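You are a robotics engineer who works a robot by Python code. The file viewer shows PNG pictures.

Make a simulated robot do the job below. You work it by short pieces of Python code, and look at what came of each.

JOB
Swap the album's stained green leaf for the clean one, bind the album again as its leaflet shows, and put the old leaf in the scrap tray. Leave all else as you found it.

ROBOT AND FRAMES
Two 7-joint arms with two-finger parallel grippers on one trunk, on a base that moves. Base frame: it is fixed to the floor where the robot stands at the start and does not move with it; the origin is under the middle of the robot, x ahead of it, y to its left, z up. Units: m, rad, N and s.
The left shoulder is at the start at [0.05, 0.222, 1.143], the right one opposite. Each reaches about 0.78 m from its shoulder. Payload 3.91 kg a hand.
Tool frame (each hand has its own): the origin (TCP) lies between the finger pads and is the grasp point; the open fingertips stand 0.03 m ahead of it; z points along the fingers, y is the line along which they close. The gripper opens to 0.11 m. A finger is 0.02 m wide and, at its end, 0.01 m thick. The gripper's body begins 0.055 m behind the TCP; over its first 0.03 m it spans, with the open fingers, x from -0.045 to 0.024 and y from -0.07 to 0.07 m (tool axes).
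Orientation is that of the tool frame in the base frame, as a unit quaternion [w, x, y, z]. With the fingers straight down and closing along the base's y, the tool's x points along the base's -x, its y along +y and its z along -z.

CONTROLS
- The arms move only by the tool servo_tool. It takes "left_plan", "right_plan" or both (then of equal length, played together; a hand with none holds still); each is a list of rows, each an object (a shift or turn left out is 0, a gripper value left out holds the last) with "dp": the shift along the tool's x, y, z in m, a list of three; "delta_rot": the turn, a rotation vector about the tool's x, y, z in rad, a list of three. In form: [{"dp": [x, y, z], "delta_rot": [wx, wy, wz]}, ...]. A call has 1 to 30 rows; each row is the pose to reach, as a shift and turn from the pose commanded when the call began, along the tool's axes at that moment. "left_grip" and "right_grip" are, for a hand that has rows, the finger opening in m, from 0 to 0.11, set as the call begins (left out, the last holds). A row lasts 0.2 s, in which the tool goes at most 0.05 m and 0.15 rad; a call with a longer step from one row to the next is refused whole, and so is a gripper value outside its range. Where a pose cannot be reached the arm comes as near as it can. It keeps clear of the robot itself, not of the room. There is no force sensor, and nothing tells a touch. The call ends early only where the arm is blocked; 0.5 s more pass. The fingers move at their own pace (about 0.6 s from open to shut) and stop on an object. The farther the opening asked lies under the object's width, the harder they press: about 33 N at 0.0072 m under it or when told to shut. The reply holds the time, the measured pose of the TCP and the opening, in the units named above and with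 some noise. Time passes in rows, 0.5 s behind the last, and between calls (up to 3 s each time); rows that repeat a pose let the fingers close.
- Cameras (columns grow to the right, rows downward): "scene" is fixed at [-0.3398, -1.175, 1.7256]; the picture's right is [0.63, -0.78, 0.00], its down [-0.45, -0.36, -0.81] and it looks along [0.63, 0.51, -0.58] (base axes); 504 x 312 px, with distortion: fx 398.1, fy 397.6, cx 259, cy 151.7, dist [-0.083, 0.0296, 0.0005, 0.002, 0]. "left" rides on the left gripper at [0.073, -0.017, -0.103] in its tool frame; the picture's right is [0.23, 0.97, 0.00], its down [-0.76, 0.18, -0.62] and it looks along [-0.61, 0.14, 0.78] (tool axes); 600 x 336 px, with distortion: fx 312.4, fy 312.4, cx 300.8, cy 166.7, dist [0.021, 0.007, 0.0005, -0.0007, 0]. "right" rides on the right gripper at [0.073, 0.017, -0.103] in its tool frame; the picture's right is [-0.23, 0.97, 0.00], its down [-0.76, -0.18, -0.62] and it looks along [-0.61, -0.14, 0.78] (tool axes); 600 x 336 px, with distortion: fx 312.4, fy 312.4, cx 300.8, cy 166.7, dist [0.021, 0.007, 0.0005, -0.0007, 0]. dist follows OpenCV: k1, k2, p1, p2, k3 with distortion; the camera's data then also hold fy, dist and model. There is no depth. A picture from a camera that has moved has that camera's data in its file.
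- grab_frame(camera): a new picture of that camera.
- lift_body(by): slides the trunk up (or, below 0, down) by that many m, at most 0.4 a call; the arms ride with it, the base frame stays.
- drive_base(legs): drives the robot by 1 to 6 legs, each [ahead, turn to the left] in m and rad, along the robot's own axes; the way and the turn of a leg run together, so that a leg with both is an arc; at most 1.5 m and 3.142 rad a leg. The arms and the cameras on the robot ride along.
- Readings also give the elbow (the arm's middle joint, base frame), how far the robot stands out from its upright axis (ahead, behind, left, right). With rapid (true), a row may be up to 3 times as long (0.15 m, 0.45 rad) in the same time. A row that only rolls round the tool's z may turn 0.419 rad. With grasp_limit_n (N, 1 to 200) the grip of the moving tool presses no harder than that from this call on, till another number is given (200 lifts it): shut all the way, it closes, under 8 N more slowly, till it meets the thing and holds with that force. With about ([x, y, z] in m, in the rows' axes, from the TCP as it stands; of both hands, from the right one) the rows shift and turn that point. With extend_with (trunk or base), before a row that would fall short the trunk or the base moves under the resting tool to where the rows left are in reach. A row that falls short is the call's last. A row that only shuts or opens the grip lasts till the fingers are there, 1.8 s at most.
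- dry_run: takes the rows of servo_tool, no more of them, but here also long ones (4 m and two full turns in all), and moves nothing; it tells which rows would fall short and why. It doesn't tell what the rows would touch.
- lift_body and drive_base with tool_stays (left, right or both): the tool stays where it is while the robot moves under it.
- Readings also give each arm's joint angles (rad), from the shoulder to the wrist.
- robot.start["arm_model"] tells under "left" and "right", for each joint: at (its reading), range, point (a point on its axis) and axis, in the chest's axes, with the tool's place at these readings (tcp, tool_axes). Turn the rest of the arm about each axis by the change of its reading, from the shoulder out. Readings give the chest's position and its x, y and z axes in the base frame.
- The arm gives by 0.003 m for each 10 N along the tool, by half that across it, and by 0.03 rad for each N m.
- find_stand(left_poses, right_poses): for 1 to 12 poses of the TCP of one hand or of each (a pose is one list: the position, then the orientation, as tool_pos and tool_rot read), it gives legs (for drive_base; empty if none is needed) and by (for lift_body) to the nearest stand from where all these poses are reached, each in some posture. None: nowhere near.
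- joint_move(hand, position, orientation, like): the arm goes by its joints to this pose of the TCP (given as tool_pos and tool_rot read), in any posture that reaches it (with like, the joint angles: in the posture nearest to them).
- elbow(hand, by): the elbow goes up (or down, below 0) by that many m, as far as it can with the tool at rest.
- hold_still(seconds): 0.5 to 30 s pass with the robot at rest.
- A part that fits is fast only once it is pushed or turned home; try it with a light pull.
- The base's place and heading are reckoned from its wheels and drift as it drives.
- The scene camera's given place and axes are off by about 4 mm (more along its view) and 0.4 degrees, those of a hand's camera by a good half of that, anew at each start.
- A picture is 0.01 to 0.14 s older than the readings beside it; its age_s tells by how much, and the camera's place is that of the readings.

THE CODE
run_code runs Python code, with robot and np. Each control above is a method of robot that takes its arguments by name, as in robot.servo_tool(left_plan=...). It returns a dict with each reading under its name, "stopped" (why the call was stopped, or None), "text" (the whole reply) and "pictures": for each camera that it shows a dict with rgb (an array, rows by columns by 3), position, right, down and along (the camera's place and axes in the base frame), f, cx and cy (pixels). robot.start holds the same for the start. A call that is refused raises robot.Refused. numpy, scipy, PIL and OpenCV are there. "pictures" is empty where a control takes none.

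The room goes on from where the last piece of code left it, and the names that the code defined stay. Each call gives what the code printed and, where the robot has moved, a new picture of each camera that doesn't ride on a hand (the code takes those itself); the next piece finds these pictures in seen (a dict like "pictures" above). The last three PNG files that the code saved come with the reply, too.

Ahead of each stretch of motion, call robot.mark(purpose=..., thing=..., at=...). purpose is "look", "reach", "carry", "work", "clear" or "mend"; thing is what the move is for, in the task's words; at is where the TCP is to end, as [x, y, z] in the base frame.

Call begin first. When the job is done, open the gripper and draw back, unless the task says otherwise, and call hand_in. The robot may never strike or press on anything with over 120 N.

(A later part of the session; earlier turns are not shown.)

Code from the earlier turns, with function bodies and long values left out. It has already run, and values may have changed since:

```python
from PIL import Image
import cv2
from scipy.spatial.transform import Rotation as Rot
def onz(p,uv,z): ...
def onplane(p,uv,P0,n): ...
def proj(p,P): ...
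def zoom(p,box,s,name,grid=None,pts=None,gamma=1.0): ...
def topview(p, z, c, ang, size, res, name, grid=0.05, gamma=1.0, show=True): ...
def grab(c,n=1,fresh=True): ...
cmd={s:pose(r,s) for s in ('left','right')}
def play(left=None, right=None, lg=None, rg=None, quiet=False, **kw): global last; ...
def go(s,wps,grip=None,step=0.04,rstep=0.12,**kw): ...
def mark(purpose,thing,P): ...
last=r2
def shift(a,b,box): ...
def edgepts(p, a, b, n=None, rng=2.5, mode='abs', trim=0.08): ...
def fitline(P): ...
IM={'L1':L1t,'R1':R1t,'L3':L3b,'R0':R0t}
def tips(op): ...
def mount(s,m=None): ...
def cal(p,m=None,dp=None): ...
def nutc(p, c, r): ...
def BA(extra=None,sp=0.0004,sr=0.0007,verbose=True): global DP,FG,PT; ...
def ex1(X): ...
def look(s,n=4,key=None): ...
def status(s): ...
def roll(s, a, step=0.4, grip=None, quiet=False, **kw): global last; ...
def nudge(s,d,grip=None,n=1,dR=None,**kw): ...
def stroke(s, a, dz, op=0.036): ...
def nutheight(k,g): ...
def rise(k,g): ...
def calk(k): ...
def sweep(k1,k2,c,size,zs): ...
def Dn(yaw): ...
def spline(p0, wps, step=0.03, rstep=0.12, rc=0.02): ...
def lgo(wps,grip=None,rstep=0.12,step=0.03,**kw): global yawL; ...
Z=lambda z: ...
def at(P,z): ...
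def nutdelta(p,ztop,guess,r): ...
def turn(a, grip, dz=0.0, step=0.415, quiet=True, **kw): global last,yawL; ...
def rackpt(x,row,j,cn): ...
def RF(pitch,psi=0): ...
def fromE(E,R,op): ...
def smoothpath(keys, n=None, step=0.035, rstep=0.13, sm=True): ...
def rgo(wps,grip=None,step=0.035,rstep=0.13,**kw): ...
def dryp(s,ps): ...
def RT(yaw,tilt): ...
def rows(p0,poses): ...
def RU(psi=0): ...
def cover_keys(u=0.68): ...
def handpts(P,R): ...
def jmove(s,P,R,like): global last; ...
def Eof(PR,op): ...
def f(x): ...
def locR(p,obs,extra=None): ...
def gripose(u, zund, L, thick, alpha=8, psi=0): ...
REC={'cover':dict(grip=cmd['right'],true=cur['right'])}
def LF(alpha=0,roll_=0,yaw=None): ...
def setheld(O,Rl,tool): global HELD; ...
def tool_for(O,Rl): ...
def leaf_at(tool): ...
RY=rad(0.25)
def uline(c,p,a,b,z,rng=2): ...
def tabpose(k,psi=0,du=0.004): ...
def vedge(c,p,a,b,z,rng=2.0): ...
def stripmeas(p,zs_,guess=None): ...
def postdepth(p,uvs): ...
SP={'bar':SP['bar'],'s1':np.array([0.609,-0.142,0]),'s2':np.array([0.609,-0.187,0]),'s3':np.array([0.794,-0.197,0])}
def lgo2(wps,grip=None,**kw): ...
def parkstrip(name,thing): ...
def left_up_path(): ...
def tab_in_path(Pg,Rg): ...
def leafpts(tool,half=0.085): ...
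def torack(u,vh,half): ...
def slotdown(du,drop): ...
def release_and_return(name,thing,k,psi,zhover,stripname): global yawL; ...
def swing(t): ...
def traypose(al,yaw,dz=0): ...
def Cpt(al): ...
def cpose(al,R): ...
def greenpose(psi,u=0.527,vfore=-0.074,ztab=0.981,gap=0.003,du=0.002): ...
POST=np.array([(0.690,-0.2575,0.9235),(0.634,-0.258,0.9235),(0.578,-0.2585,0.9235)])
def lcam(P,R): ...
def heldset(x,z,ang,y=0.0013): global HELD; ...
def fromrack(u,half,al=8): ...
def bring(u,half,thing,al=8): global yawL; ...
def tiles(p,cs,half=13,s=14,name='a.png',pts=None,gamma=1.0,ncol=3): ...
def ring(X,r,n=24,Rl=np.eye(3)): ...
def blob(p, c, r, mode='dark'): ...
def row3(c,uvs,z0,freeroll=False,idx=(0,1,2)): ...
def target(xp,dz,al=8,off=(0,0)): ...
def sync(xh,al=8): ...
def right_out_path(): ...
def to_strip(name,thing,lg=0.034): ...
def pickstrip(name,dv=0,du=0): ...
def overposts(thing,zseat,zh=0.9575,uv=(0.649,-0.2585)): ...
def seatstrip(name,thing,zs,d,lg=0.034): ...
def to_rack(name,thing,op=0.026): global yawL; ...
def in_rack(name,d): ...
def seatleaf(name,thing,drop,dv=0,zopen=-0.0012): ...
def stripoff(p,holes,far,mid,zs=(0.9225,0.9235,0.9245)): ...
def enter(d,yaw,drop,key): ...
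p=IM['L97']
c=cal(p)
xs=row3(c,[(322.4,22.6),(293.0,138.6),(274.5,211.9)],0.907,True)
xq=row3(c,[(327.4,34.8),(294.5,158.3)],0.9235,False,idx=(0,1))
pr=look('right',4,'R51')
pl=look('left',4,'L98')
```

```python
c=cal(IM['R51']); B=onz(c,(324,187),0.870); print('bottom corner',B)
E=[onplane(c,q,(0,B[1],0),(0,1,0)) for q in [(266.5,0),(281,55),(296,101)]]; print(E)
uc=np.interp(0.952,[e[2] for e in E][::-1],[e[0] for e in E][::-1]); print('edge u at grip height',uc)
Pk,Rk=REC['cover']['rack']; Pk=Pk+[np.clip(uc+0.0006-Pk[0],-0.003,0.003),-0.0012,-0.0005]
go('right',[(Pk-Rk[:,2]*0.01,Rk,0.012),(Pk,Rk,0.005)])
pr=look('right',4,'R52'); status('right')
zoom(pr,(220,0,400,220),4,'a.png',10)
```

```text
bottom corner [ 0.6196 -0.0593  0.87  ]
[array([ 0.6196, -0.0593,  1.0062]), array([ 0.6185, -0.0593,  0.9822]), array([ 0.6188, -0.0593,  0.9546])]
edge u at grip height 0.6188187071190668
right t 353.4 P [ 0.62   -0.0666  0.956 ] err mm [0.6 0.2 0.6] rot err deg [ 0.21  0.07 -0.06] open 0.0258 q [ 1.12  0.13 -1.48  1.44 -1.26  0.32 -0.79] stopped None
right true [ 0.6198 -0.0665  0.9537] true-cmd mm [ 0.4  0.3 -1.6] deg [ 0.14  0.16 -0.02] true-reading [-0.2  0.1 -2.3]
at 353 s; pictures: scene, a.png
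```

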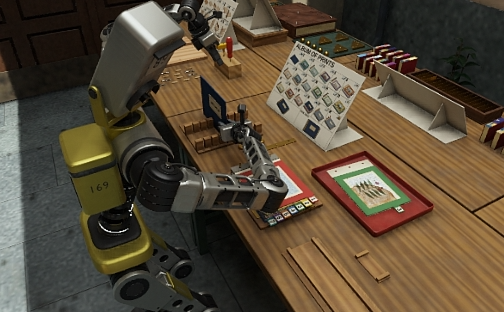

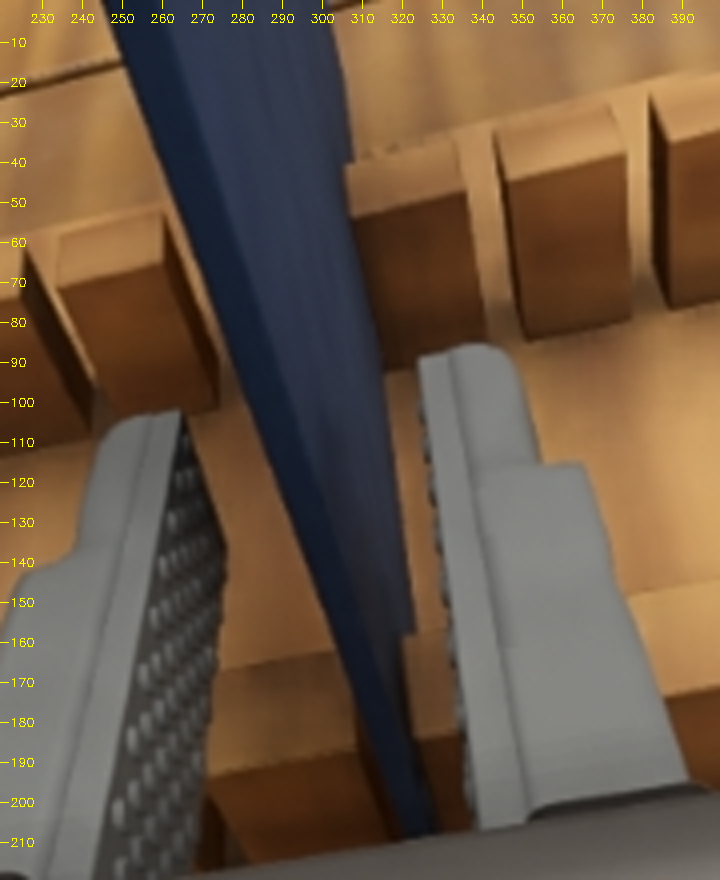

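```python
r=play(right=[cmd['right']],rg=0.0)
assert 0.0018<r['right_opening']<0.0042
HELD=REC['cover']['held']; print(leaf_at(cmd['right'])[0])
def fromrack(u,half,al=8):
    P,R=cmd['right']; O,Rl=leaf_at(cmd['right'])
    return [(P+[0,0,0.012],R,0.007),(P+[0,0,0.052],R,0.014),tool_for((u,O[1]-0.06,0.87+half+0.066),LF(0,90,RY)),tool_for((u,-0.09,1.034),LF(0,90,RY)),tool_for((u,-0.17,1.037),LF(0,86,RY)),tool_for((u*0.3+0.634*0.7,-0.255,1.024),LF(3,48)),tool_for((0.634,-0.289,0.969),LF(7,6)),tool_for((0.634,-0.289,0.944),LF(al))+(0.015,)]
psR=smoothpath([cmd['right']]+fromrack(0.620,0.088),step=0.035)
print('lowest spine corner after rack',min(leafpts(q,0.088)[:,2].min() for q in psR[7:]))
txt=robot.dry_run(right_plan=rows(cmd['right'],psR[-30:]))['text']; print(txt); assert 'every row' in txt
bring(0.620,0.088,'front cover')
pl=look('left',6,'L99'); status('left'); pr=look('right',4,'R53'); status('right')
c=cal(pl); gp=proj(c,POST+[0.002,-0.0005,0.0005]); gh=proj(c,POST+[0.001,-0.030,0.017]); print(gp,gh)
tiles(pl,list(gp)+list(gh),half=14,s=13,gamma=0.7); zoom(pl,(0,0,600,336),2,'b.png',40)
```

```text
right t 354.0 P [ 0.6202 -0.0669  0.9559] err mm [ 0.8 -0.   0.5] rot err deg [ 0.25  0.13 -0.14] open 0.0035 q [ 1.12  0.13 -1.48  1.44 -1.26  0.32 -0.79] stopped None
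[0.6183 0.1708 0.959 ]
lowest spine corner after rack 0.9376748768472903
every row is in reach
L tip [0.643 0.021 1.15 ] leaf top [ 0.673 -0.218  1.1  ]
L tip [ 0.645 -0.016  1.143] leaf top [ 0.684 -0.234  1.09 ]
L tip [ 0.646 -0.054  1.136] leaf top [ 0.693 -0.244  1.076]
L tip [ 0.647 -0.092  1.13 ] leaf top [ 0.702 -0.25   1.057]
L tip [ 0.649 -0.13   1.124] leaf top [ 0.709 -0.255  1.038]
L tip [ 0.65  -0.163  1.108] leaf top [ 0.714 -0.261  1.018]
L tip [ 0.651 -0.191  1.081] leaf top [ 0.717 -0.267  0.998]
L tip [ 0.653 -0.219  1.055] leaf top [ 0.719 -0.273  0.978]
L tip [ 0.654 -0.242  1.029] leaf top [ 0.719 -0.274  0.954]
L tip [ 0.654 -0.245  1.005] leaf top [ 0.719 -0.274  0.942]
L tip [ 0.654 -0.245  0.981] leaf top [ 0.719 -0.274  0.942]
L tip [ 0.654 -0.245  0.97 ] leaf top [ 0.719 -0.274  0.942]
left t 360.4 P [ 0.6535 -0.2482  1.0006] err mm [-0.5 -3.2  0.6] rot err deg [-0.11 -0.02  0.27] open 0.0895 q [ 2.01  0.26 -2.    1.58 -1.13  1.29  1.12] stopped None
right t 360.4 P [ 0.6302 -0.5241  0.9763] err mm [-2.   0.2 -0.7] rot err deg [ 0.03 -0.23  0.01] open 0.0035 q [ 1.02  1.12 -1.27  1.4  -0.32  1.5  -0.2 ] stopped None
[ 0.5146 -0.0035  1.2626] [ 0.4105 -0.7748  1.074 ]
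left true [ 0.6535 -0.2448  1.0011] true-cmd mm [-0.5  0.2  1.1] deg [-0.15 -0.06  0.24] true-reading [-0.1  3.4  0.5]
right true [ 0.63   -0.5245  0.9769] true-cmd mm [-2.2 -0.1 -0.1] deg [ 0.12 -0.03  0.1 ] true-reading [-0.2 -0.3  0.6]
[[341.4681  17.5911]
 [315.1131 109.816 ]
 [296.5    174.8633]] [[399.9047  42.3429]
 [361.9408 133.9055]
 [335.6329 197.6292]]
at 360 s; pictures: scene, a.png, b.png
```

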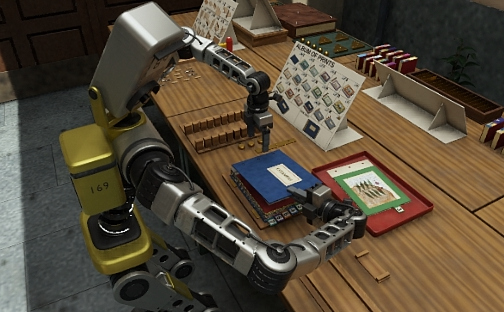

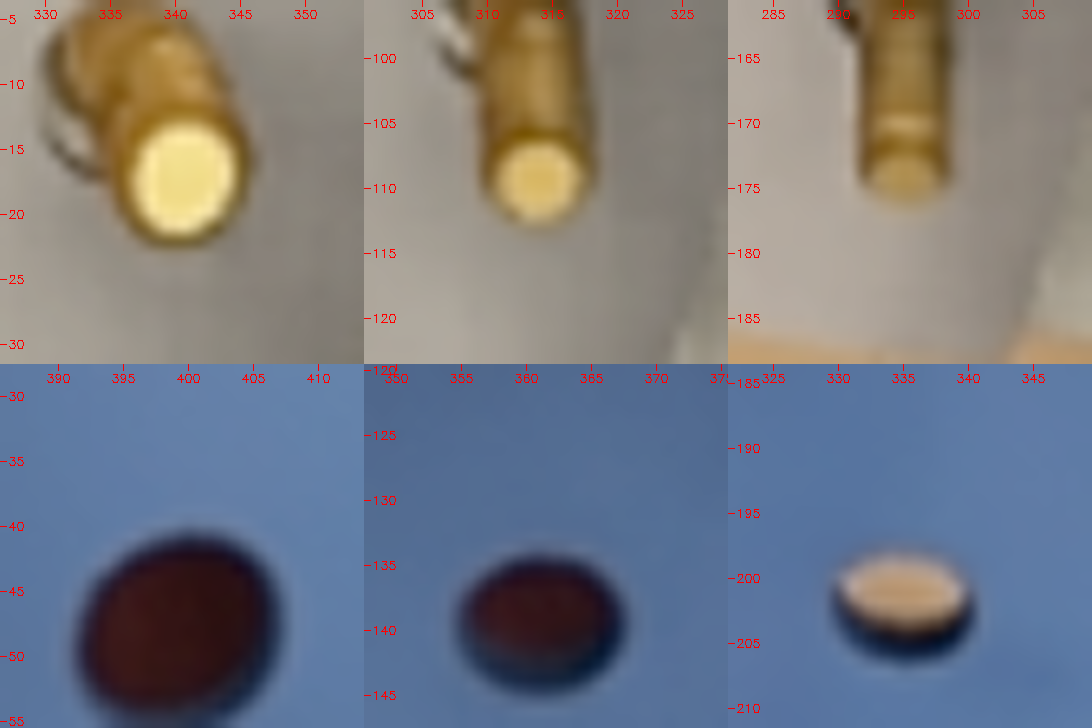

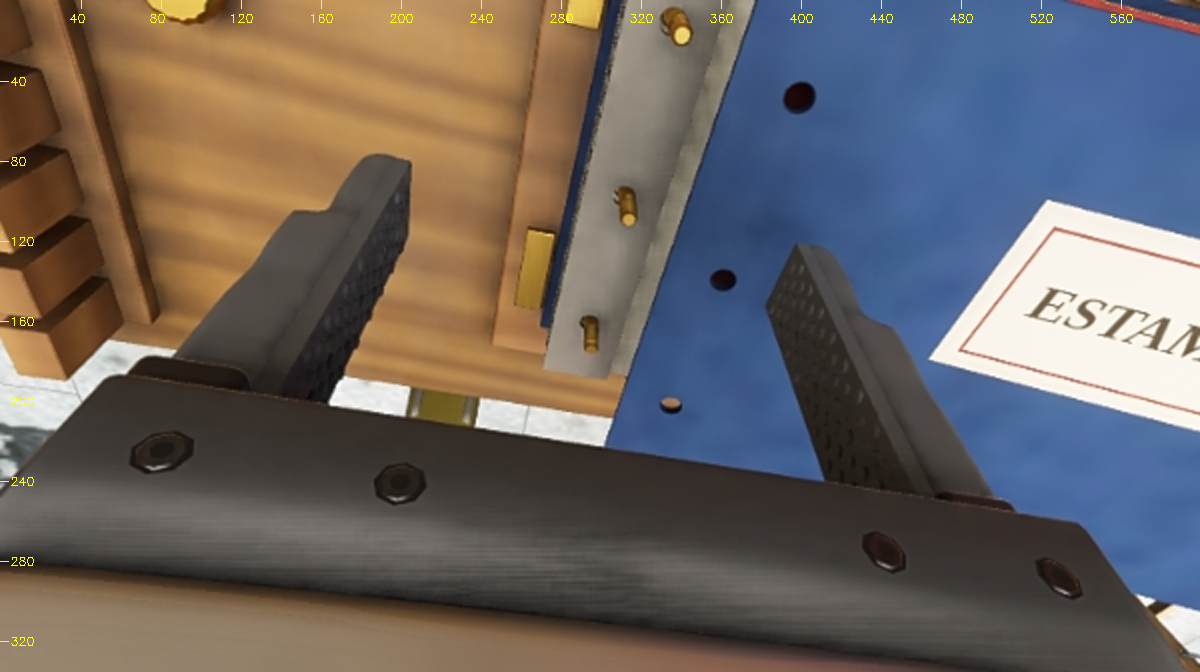

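```python
p=IM['L99']; cO=cal(p)
H=[blob(p,g,r) for g,r in [((399.2,48.3),7.9),((361.2,139.6),5.9)]]; print([(h[0].round(2),h[1].round(1)) for h in H])
Pp=[blob(p,g,r,'bright') for g,r in [((340.6,17.2),4.2),((313.9,109.4),3.1)]]; print([(h[0].round(2),h[1].round(1)) for h in Pp])
PU=[Pp[0][0],Pp[1][0],(295.2,174.4)]
xp=row3(cO,PU,0.9235); xh=row3(cO,[H[0][0],H[1][0],(335.0,202.3)],0.94)
assert abs(xp[2]-0.9238)<0.002 and 0.934<xh[2]<0.948
sync(xh)
rgo([target(xp,0.014,off=(0,0.0003))+(0.012,),target(xp,0.0075,off=(0,0.0003))+(0.004,)])
pl=look('left',6,'L100'); pr=look('right',4,'R54'); status('right')
g=proj(cO,xp[:3]+np.array([[0.056,0,0.0075],[0,0,0.0075],[-0.056,0,0.0075]])); print(g)
tiles(pl,g,pts=np.array(PU),gamma=0.7)
print(shift(p,pl,(130,0,300,70)))
```

```text
[(array([399.33,  48.5 ]), array([14.9, 17. ])), (array([361.14, 139.66]), array([10.7, 13. ]))]
[(array([340.67,  17.25]), array([7.4, 8.4])), (array([313.94, 109.34]), array([5.6, 5.8]))]
  row centre [ 0.636  -0.2578  0.9237] yaw 0.2 roll -0.02 res [-0.03 -0.01  0.06  0.02 -0.04 -0.01 -0.01]
  row centre [ 0.6331 -0.2876  0.9441] yaw 0.7 roll 0.57 res [-0.02  0.04  0.05 -0.12 -0.03  0.08  0.19]
right t 361.8 P [ 0.6329 -0.4959  0.9641] err mm [-0.1 -1.8 -0. ] rot err deg [-0.    0.07 -0.01] open 0.0035 q [ 1.    1.08 -1.28  1.44 -0.33  1.41 -0.2 ] stopped None
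elbow [ 0.4191 -0.767   1.0635]
right true [ 0.631  -0.4956  0.9646] true-cmd mm [-2.  -1.4  0.5] deg [0.15 0.08 0.05] true-reading [-1.9  0.3  0.5]
[[342.505   21.0549]
 [314.4359 115.1399]
 [294.7917 180.9028]]
(array([-0.0569, -0.1609], dtype=float32), 0.9791334293722959)
at 362 s; pictures: scene, a.png
```

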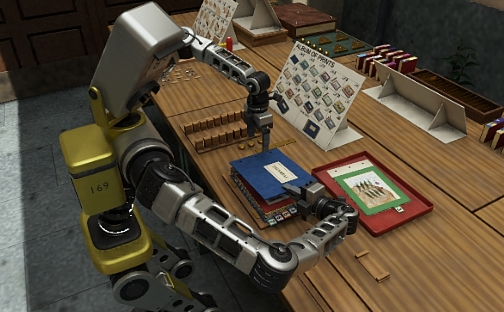

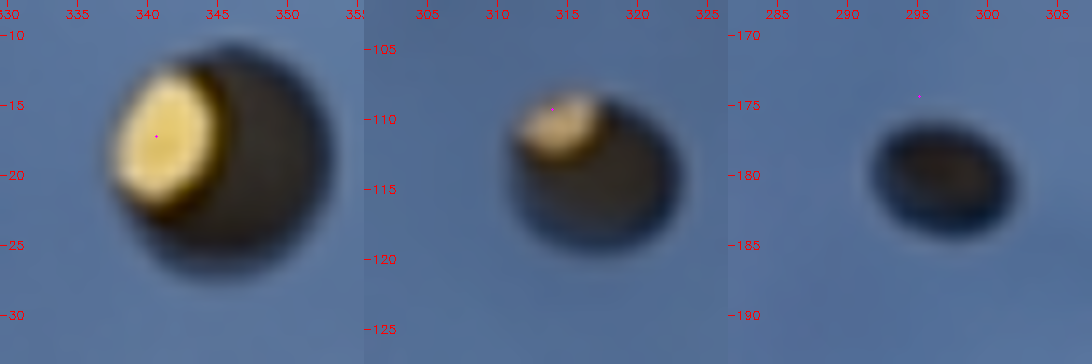

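```python
HU=np.array([(345.4,19.2),(317.0,114.2),(296.9,180.4)])+[0.05,0.15]
xh2=row3(cO,HU,0.93); print((xh2-xp)[:3]*1000, np.degrees(xh2[3]-xp[3]))
tiles(pl,g,pts=np.vstack([proj(cO,ring(xh2[:3]+s*np.array([1,xh2[3],0]),0.004)) for s in (0.056,0,-0.056)]),gamma=0.7)
```

```text
row centre [ 0.6372 -0.259   0.9318] yaw 0.13 roll -0.03 res [ 0.04  0.01 -0.11 -0.02  0.06  0.01 -0.01]
[ 1.2282 -1.2614  8.0995] -0.0674380835832399
at 362 s; pictures: a.png
```

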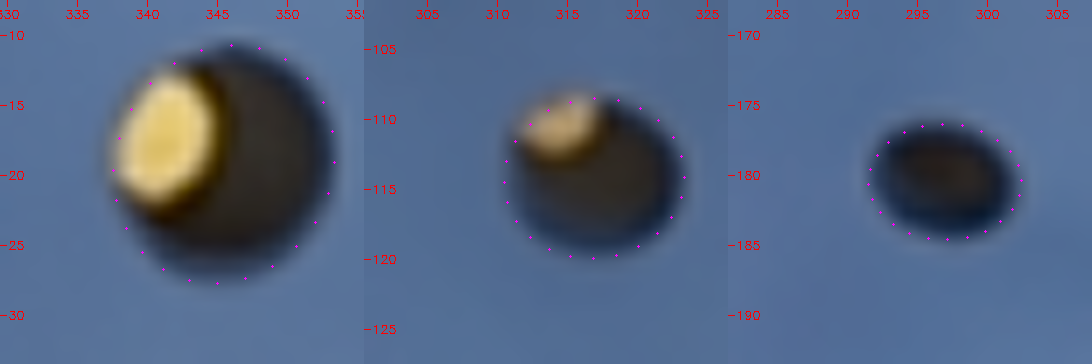

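```python
sync(xh2); off=(0.0001,-0.0001)
play(right=[target(xp,0.0065,off=off),target(xp,0.004,off=off),target(xp,0.001,off=off),target(xp,-0.002,off=off)])
pl=look('left',6,'L101'); pr=look('right',4,'R55'); status('right')
tiles(pl,PU,pts=np.array(PU),gamma=0.7)
```

```text
right t 363.0 P [ 0.6315 -0.4938  0.9545] err mm [-0.7 -0.8  0.5] rot err deg [-0.    0.07 -0.07] open 0.0035 q [ 0.98  1.06 -1.28  1.42 -0.34  1.4  -0.22] stopped None
right true [ 0.6307 -0.4947  0.9539] true-cmd mm [-1.5 -1.6 -0.1] deg [ 0.01  0.13 -0.11] true-reading [-0.8 -0.8 -0.6]
at 363 s; pictures: scene, a.png
```

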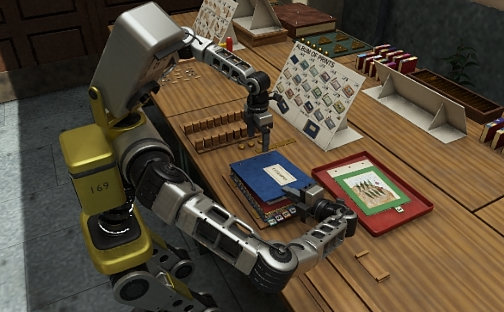

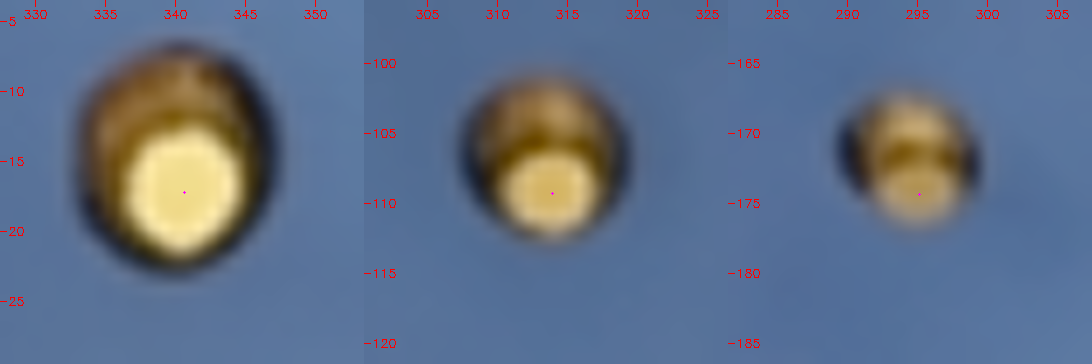

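```python
P,R=cmd['right']
go('right',[(P+[0,0,-0.0088],R,0.003)])
pa=look('left',4,'cover_seat'); look('right',4); status('right')
def EP(E,R): return fromE(E,R,0.02),R
keys=[cmd['right'],EP((0.616,-0.475,0.9245),RF(16,3))+(0.012,),EP((0.615,-0.4855,0.9198),RF(20))+(0.007,),EP((0.615,-0.4872,0.9105),RF(20))+(0.005,),EP((0.615,-0.50,0.9095),RF(20))+(0.007,)]
ps=[cmd['right']]+smoothpath(keys,sm=False)
for q in ps: print(Eof(q,0.02).round(4), 'body low',handpts(*q)[:8,2].min().round(3))
mark('clear','front cover',ps[-1][0])
play(right=ps,rg=0.02)
pl=look('left',4,'cover_on'); pr=look('right',4,'cover_onR'); status('right')
zoom(pa,(200,0,500,220),3,'a.png',20); zoom(pl,(200,0,500,220),3,'b.png',20); zoom(pr,(150,0,520,230),3,'c.png',20,gamma=0.8)
```

```text
right t 363.9 P [ 0.6333 -0.4939  0.9438] err mm [ 1.1 -0.9 -1.4] rot err deg [ 0.3   0.17 -0.24] open 0.0035 q [ 0.96  1.05 -1.28  1.4  -0.34  1.42 -0.24] stopped None
right true [ 0.6318 -0.4943  0.9443] true-cmd mm [-0.4 -1.3 -0.9] deg [ 0.27  0.08 -0.02] true-reading [-1.6 -0.4  0.5]
[ 0.6244 -0.4657  0.9313] body low 0.882
[ 0.6204 -0.4699  0.928 ] body low 0.886
[ 0.6164 -0.4745  0.9248] body low 0.889
[ 0.6155 -0.4806  0.922 ] body low 0.891
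[ 0.615  -0.4857  0.9188] body low 0.892
[ 0.615  -0.4865  0.9144] body low 0.887
[ 0.615  -0.4879  0.9104] body low 0.883
[ 0.615  -0.4939  0.91  ] body low 0.883
[ 0.615  -0.5     0.9095] body low 0.882
right t 366.3 P [ 0.6153 -0.5257  0.9284] err mm [ 0.1 -0.9 -0.8] rot err deg [0.29 0.19 0.25] open 0.0195 q [ 0.91  1.3  -1.29  1.67 -0.43  1.09 -0.2 ] stopped None
right true [ 0.616  -0.5265  0.9301] true-cmd mm [ 0.8 -1.7  0.9] deg [0.32 0.11 0.35] true-reading [ 0.7 -0.8  1.7]
at 366 s; pictures: scene, a.png, b.png, c.png
```

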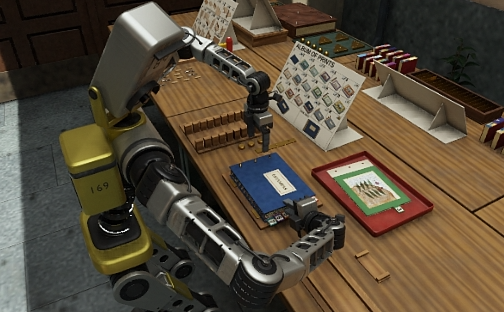

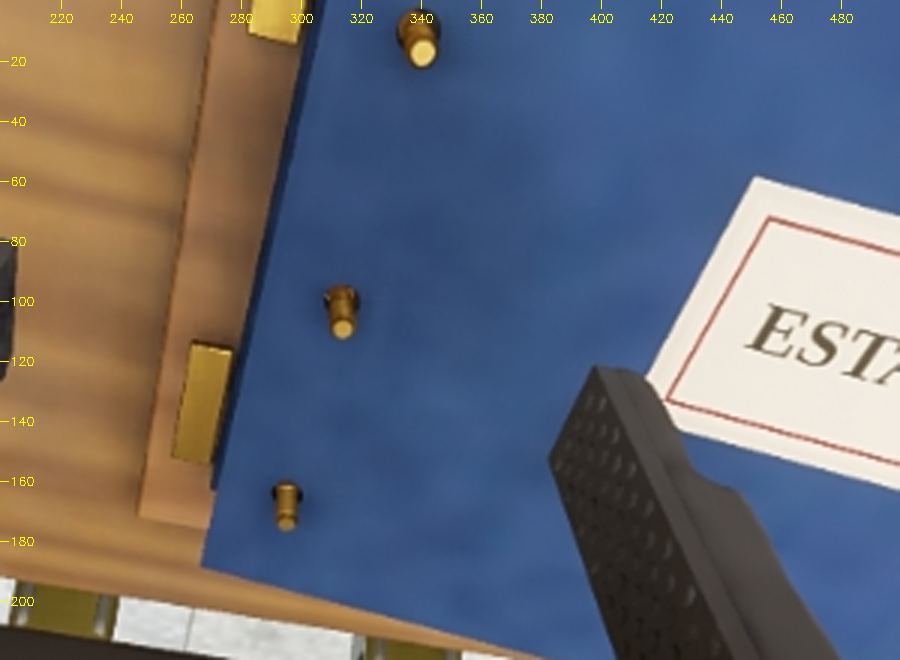

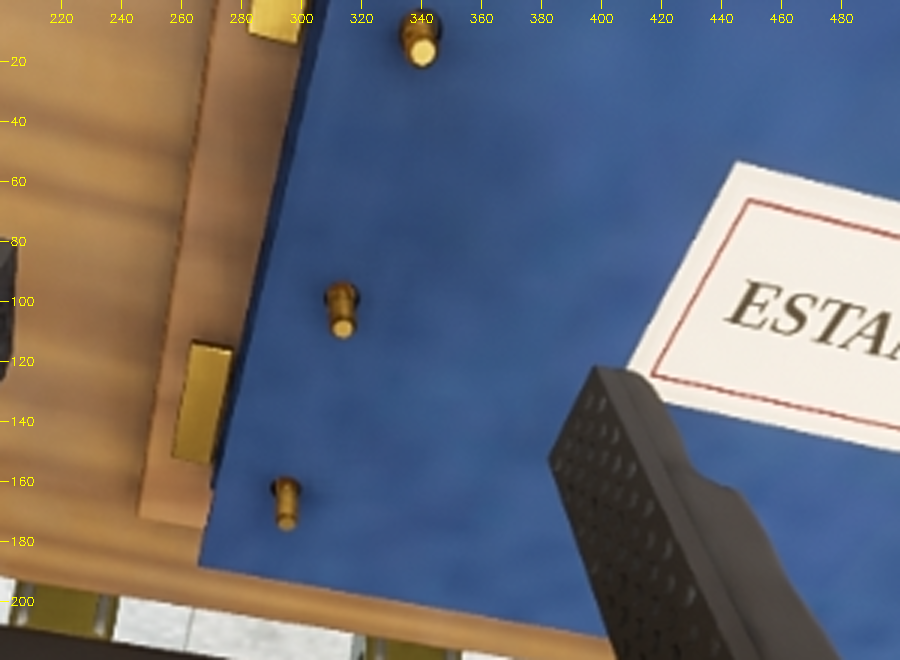

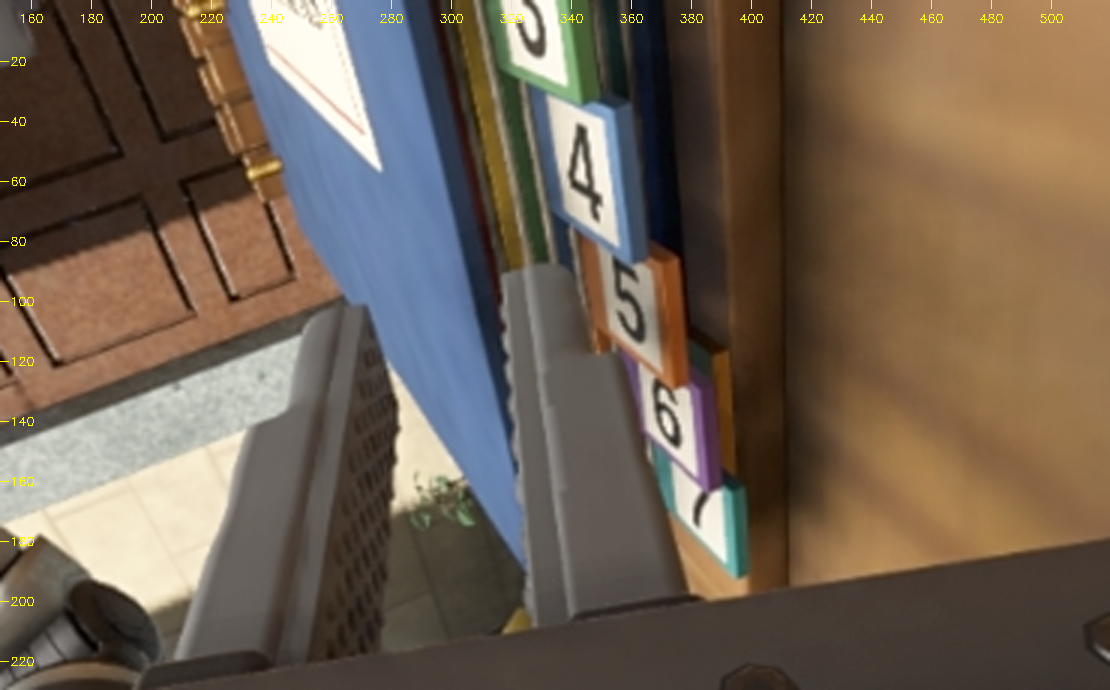

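```python
print(SP['bar'])
REC['bar']=dict(park=(at(SP['bar'],0.8902),Dn(180)))
Pk,Rk=REC['bar']['park']; P=cmd['left'][0]
psL=smoothpath([cmd['left'],(at(P*0.25+Pk*0.75,0.975),Rk),(at(Pk,0.93),Rk,0.025),(at(Pk,0.8978),Rk,0.012)])
Pr,Rr=cmd['right']
psR=smoothpath([cmd['right'],(Pr+[0.005,-0.03,0.025],Rr,0.015),(np.array([0.70,-0.58,0.985]),RF(12))],step=0.02)
print(len(psL),len(psR))
mark('reach','brass bar',Pk)
n1=4
play(left=psL[:n1],right=psR[:n1],lg=0.031,quiet=True)
play(left=psL[n1:],right=psR[n1:],rg=0.088)
pl=look('left',4,'L102'); status('left'); pr=look('right',4,'R56')
c=cal(pl); tip=c['tcp']+c['R'][:,2]*0.03
for off in (0.012,-0.012):
    a,b=proj(c,[(c['tcp'][0]+0.044,tip[1]+off,0.8636),(c['tcp'][0]+0.014,tip[1]+off,0.8636)])
    X=np.array([onz(c,q,0.8636) for q in edgepts(pl,a,b,rng=4)]); print(off,np.median(X[:,1]-tip[1])*1000)
zoom(pl,(100,0,500,230),3,'a.png',20); zoom(pr,(0,0,600,336),2,'b.png',40)
```

```text
[ 0.794 -0.147  0.   ]
10 9
left t 369.2 P [ 0.7945 -0.1474  0.8995] err mm [ 0.5 -0.4  1.7] rot err deg [-0.22 -0.05  0.4 ] open 0.0305 q [ 1.65  0.19 -2.04  0.82 -1.19  1.3   0.52] stopped None
right t 369.2 P [ 0.7002 -0.5814  0.9871] err mm [ 0.2 -1.4  2.1] rot err deg [-0.13 -0.18  0.01] open 0.0881 q [ 1.05  1.1  -1.19  1.16 -0.37  1.46 -0.15] stopped None
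left true [ 0.7936 -0.1457  0.8987] true-cmd mm [-0.4  1.3  0.9] deg [-0.23  0.01  0.25] true-reading [-0.9  1.6 -0.8]
0.012 12.398912376626352
-0.012 -11.136705452166161
at 369 s; pictures: scene, a.png, b.png
```

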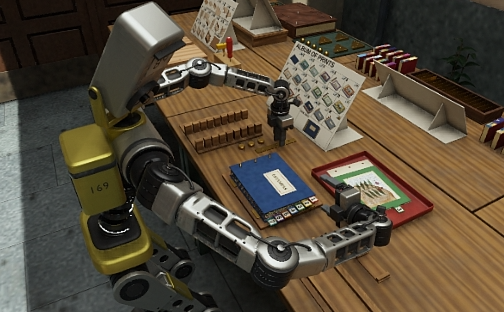

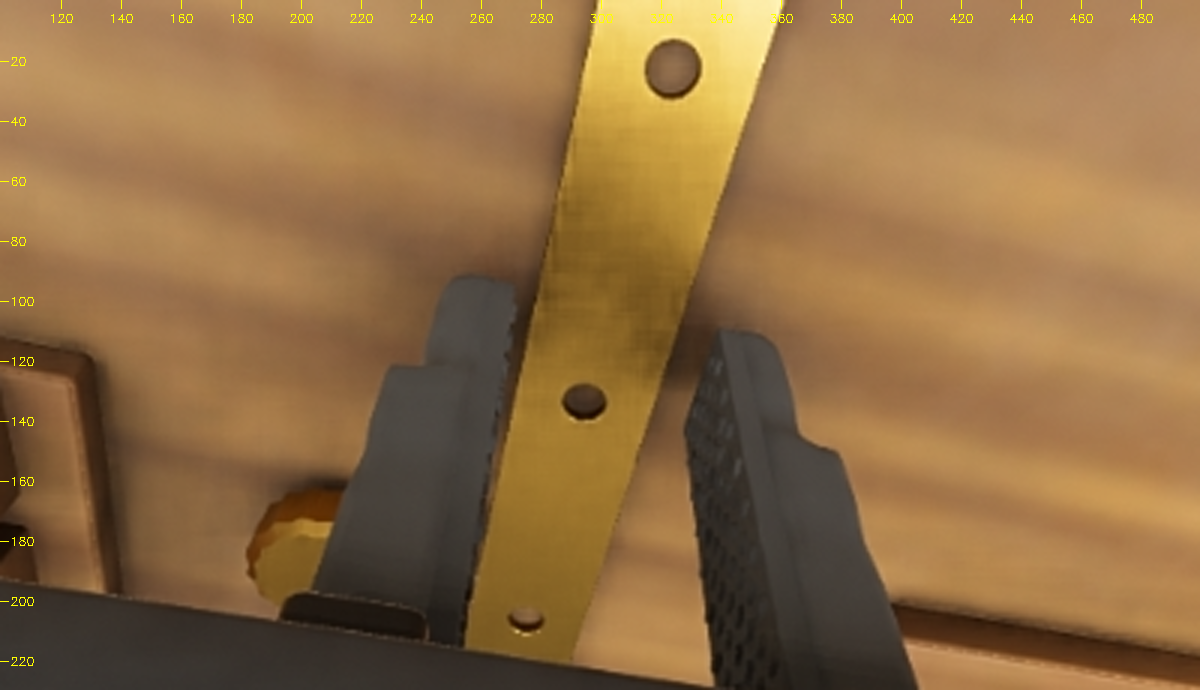

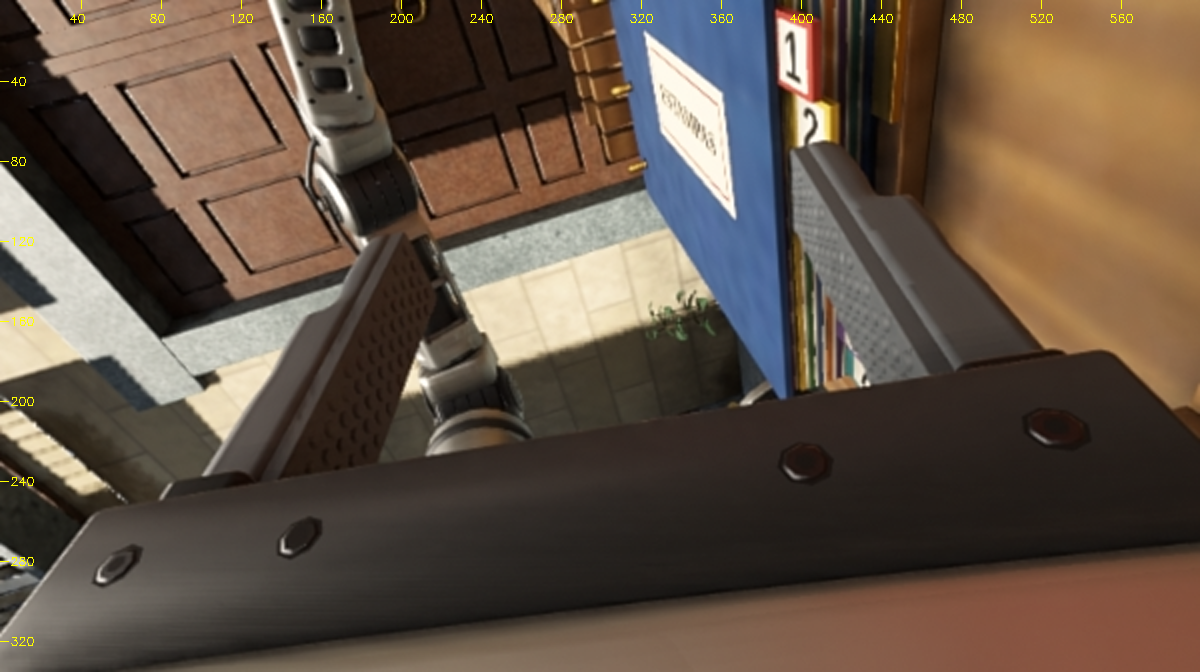

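```python
o=pickstrip('bar',0.0005,0.0005)
zoom(IM['bar_regrip'],(100,0,500,230),3,'b.png',20)
assert 0.0215<o<0.025
RB=Dn(180.1); P,R=cmd['left']; G=np.array([0.649,-0.2595,0])
mark('carry','brass bar',at(G,0.9395))
lgo2([(at(P,0.90),R,0.012),(at(P,0.955),RB),(at(P*0.45+G*0.55,0.973),RB),(at(G,0.969),RB,0.02),(at(G,0.958),RB,0.005)])
pl=look('left',6,'L103'); status('left')
tiles(pl,[(324,28),(294,141),(274,213)],half=14,s=14)
zoom(pl,(100,0,500,230),3,'c.png',20)
```

```text
left t 370.7 P [ 0.7954 -0.1474  0.8914] err mm [ 0.9 -0.9  1.2] rot err deg [-0.22 -0.05  0.27] open 0.0233 q [ 1.63  0.18 -2.04  0.81 -1.2   1.29  0.52] stopped None
left true [ 0.7945 -0.1467  0.8914] true-cmd mm [-0.  -0.2  1.2] deg [-0.28  0.05  0.25] true-reading [-1.   0.7 -0. ]
left t 373.8 P [ 0.6495 -0.2591  0.9602] err mm [0.5 0.4 2.2] rot err deg [-0.22 -0.05  0.17] open 0.0001 q [ 1.94  0.22 -2.04  1.58 -1.18  1.2   1.17] stopped None
left true [ 0.6476 -0.2587  0.9585] true-cmd mm [-1.4  0.8  0.5] deg [-0.15 -0.05  0.27] true-reading [-1.9  0.4 -1.7]
at 374 s; pictures: scene, b.png, a.png, c.png
```

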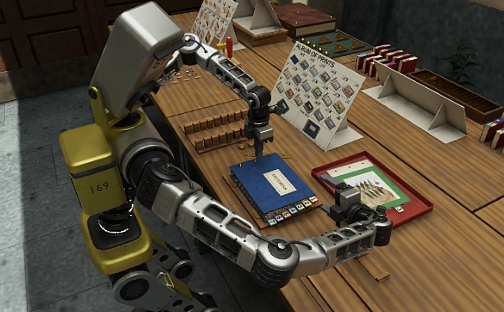

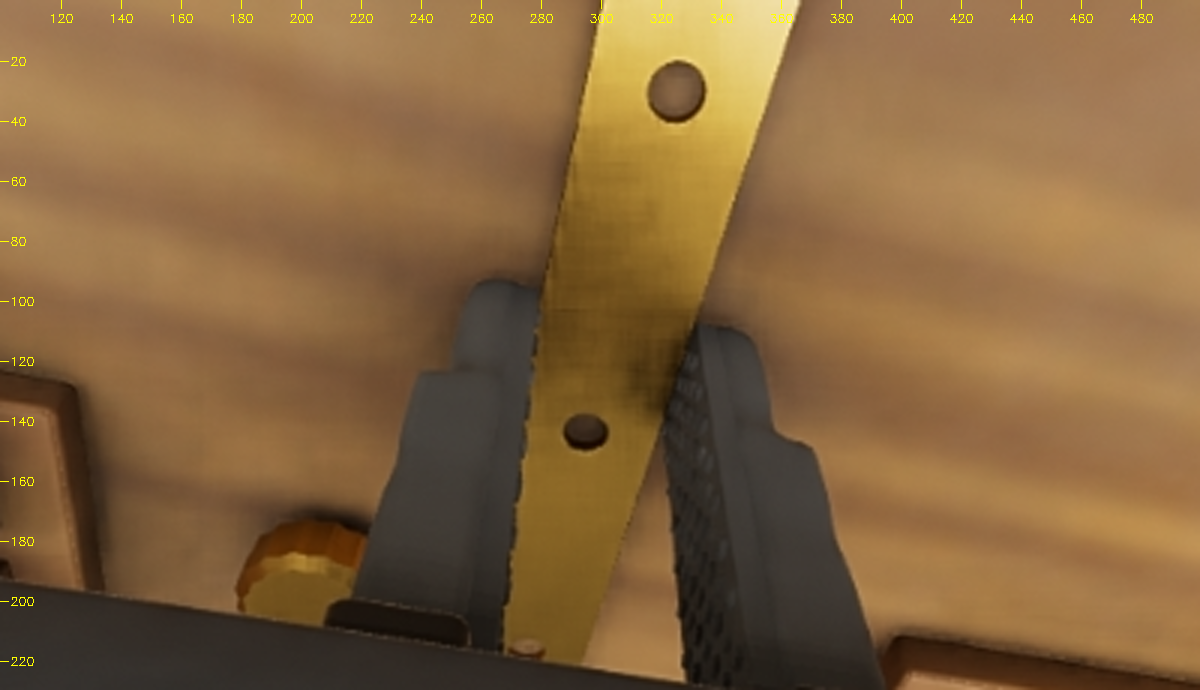

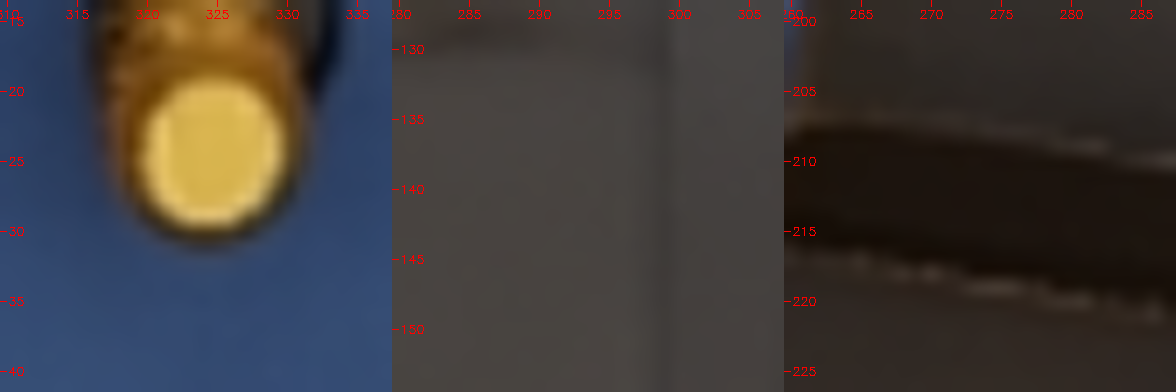

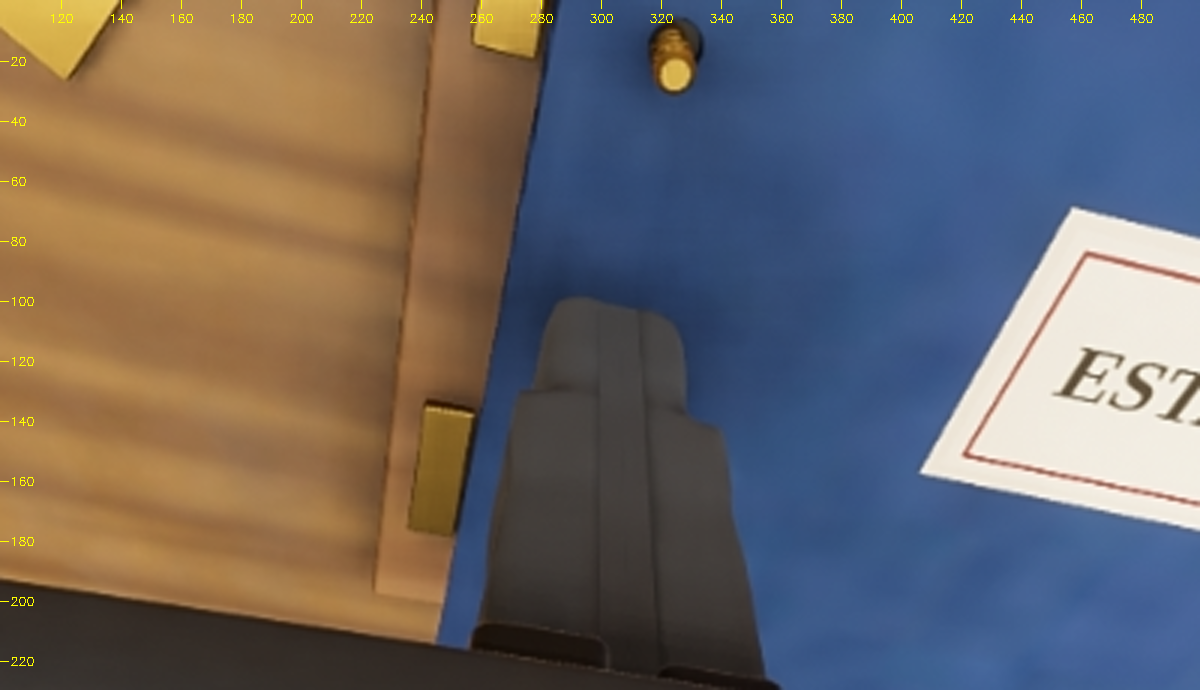

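```python
pl=look('left',6,'L104'); pr=look('right',6,'R57'); ps_=grab('scene',8); IM['S_drop']=ps_
zoom(pl,(0,0,600,336),2,'a.png',40); zoom(ps_,(190,110,330,190),8,'b.png',10); zoom(pr,(200,0,420,120),5,'c.png',20)
c=cal(pl); print('corner',onz(c,(122,25.5),0.8636))
```

```text
corner [ 0.6479 -0.1509  0.8636]
at 374 s; pictures: a.png, b.png, c.png
```

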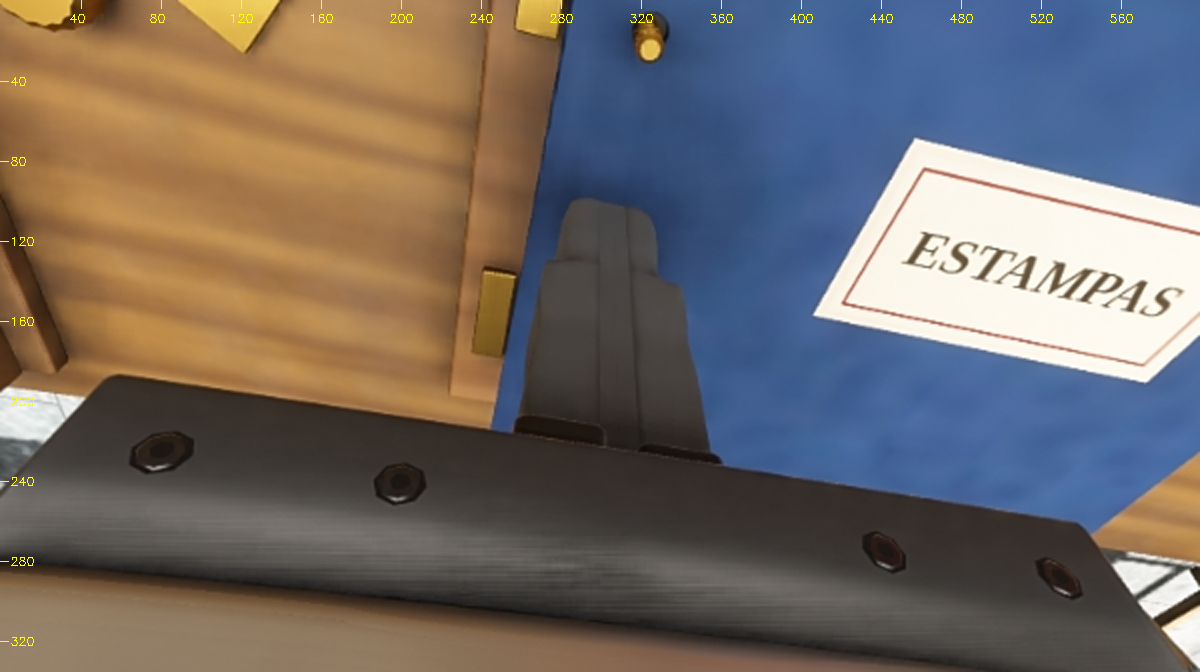

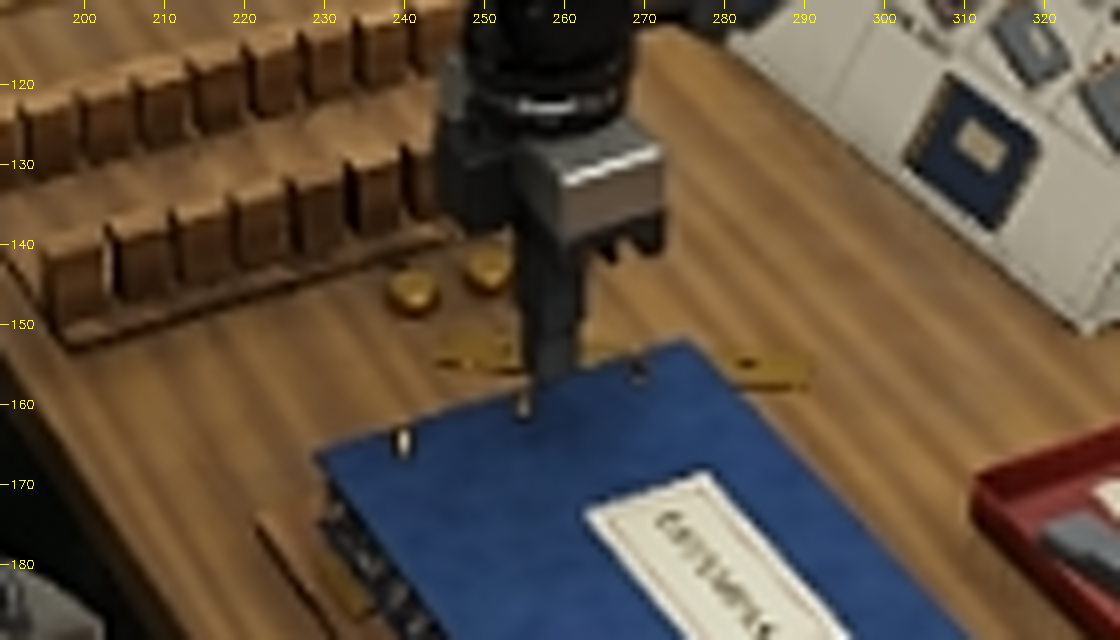

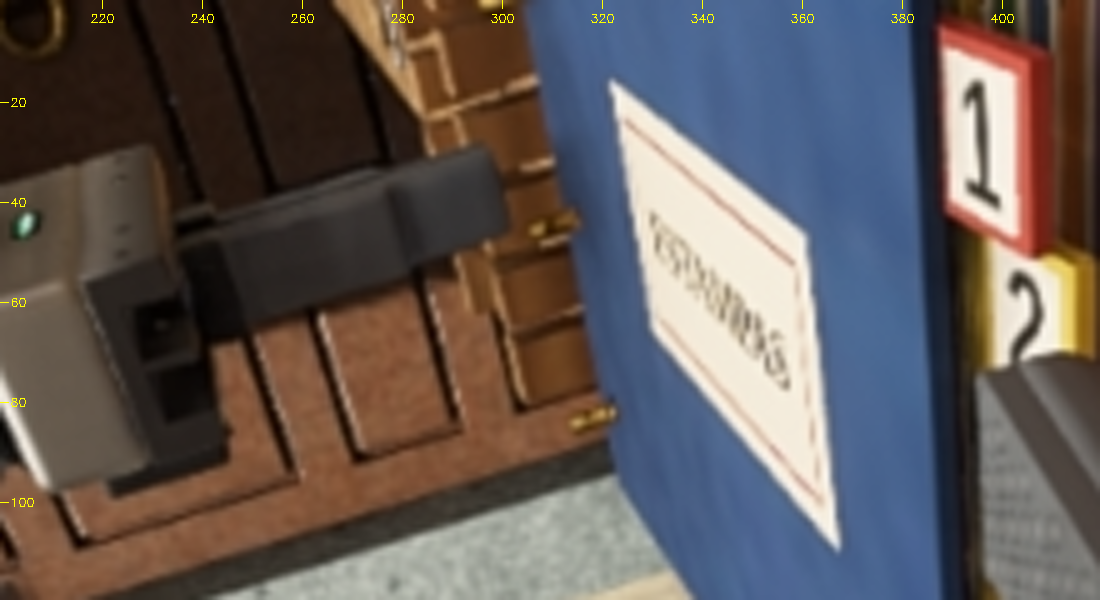

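```python
p=IM['L104']; c=cal(p)
e1=edgepts(p,(122,25.5),(92,2),rng=2.5,n=8); e2=edgepts(p,(123,25),(138,1),rng=2.5,n=6)
for e in (e1,e2):
    X=np.array([onz(c,q,0.8636) for q in e]); d=X[-1]-X[0]; print(X[0],X[-1],'dir deg',np.degrees(np.arctan2(d[1],d[0])))
for nm,uv in [('near corner',(244,154.8)),('far corner R',(290.5,158)),('far corner L',(290,154.5)),('far hole',(283,155)),('near hole',(254,153.8)),('nut2',(241,145.3)),('nut1',(250.5,142)),('mid post',(254.8,159))]:
    z=0.877 if 'nut' in nm else (0.9235 if 'post' in nm else 0.8636)
    print(nm,onz(ps_,uv,z))
zoom(p,(0,0,160,50),7,'a.png',10)
topview(ps_,0.8636,(0.72,-0.19),0.0,(0.3,0.3),0.0004,'b.png',grid=0.025,gamma=0.8)
```

```text
[ 0.6481 -0.1492  0.8636] [ 0.6559 -0.1373  0.8636] dir deg 56.75649484501296
[ 0.6497 -0.152   0.8636] [ 0.6624 -0.1604  0.8636] dir deg -33.50381994956042
near corner [ 0.6578 -0.1463  0.8636]
far corner R [ 0.7979 -0.2441  0.8636]
far corner L [ 0.8078 -0.2248  0.8636]
far hole [ 0.7834 -0.2153  0.8636]
near hole [ 0.6931 -0.1582  0.8636]
nut2 [ 0.6669 -0.1035  0.877 ]
nut1 [ 0.7083 -0.1008  0.877 ]
mid post [ 0.6436 -0.2594  0.9235]
at 374 s; pictures: a.png, b.png
```

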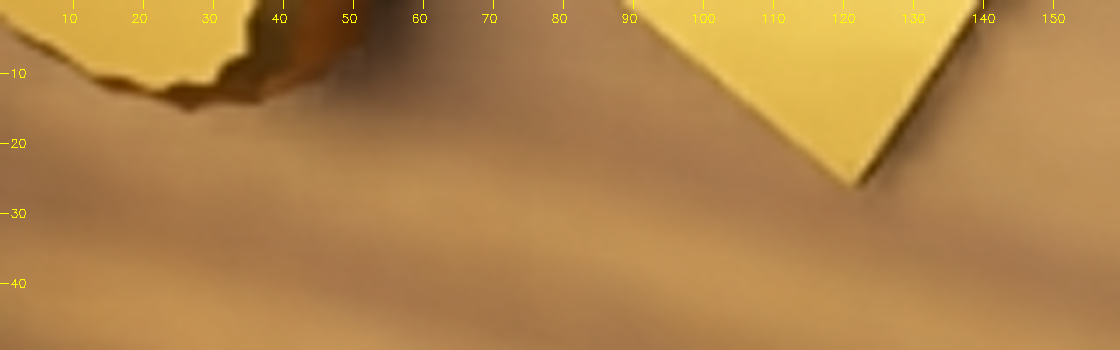

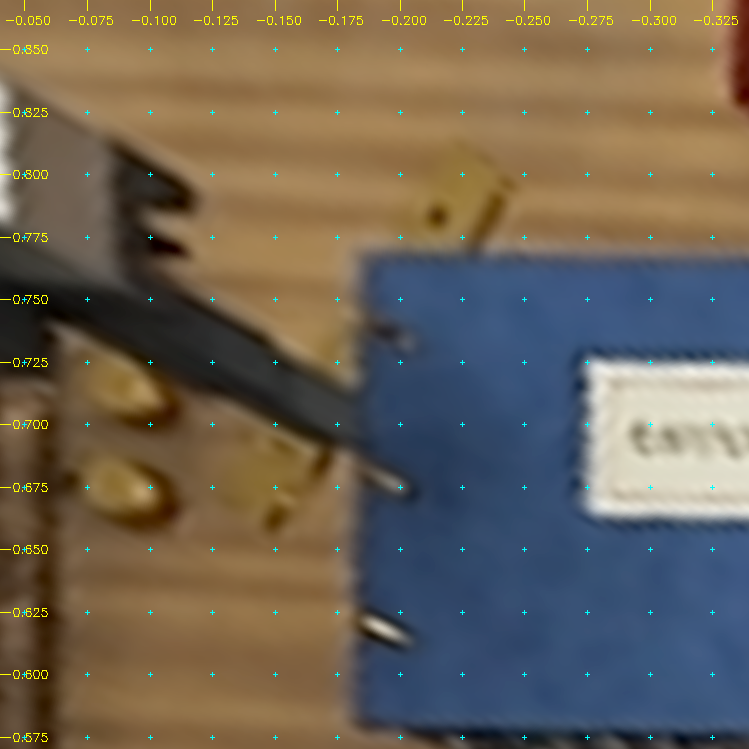

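```python
def barfit(k,g):
    p=IM[k]; c=cal(p); x=row3(c,g,c['tcp'][2]-0.028,True); print(k,'tcp',c['tcp'],'top rel tcp',((x[:3]-c['tcp'])*1000).round(1),'tilt',np.degrees(Rot.from_matrix(c['R']@Dn(180).T).as_rotvec()).round(2)); return x
for k in ['L33','L34','L35','L36','L37','L38','L39','L40']:
    print(k,cal(IM[k])['tcp'],IM[k].get('tcp'))
def side(keys,box,s,name):
    x0,y0,x1,y1=box
    Image.fromarray(np.hstack([cv2.resize(IM[k]['rgb'][y0:y1,x0:x1],None,fx=s,fy=s,interpolation=cv2.INTER_CUBIC) for k in keys])).save(name)
side(['L36','L37','L38','L39','bar_regrip'],(240,0,370,230),2,'a.png')
tiles(IM['bar_regrip'],[(325,30),(295,143),(275,214)],half=14,s=14,name='b.png')
zoom(IM['bar_regrip'],(245,85,360,160),10,'c.png',10)
```

```text
L33 [ 0.6591 -0.1033  0.8901] None
L34 [ 0.6483 -0.2561  0.9557] None
L35 [ 0.6478 -0.2554  0.9401] None
L36 [ 0.6479 -0.2556  0.9404] None
L37 [ 0.6477 -0.2568  0.965 ] None
L38 [ 0.7933 -0.1444  0.8909] None
L39 [ 0.7934 -0.1444  0.8909] None
L40 [0.6258 0.0408 1.179 ] None
at 374 s; pictures: a.png, b.png, c.png
```

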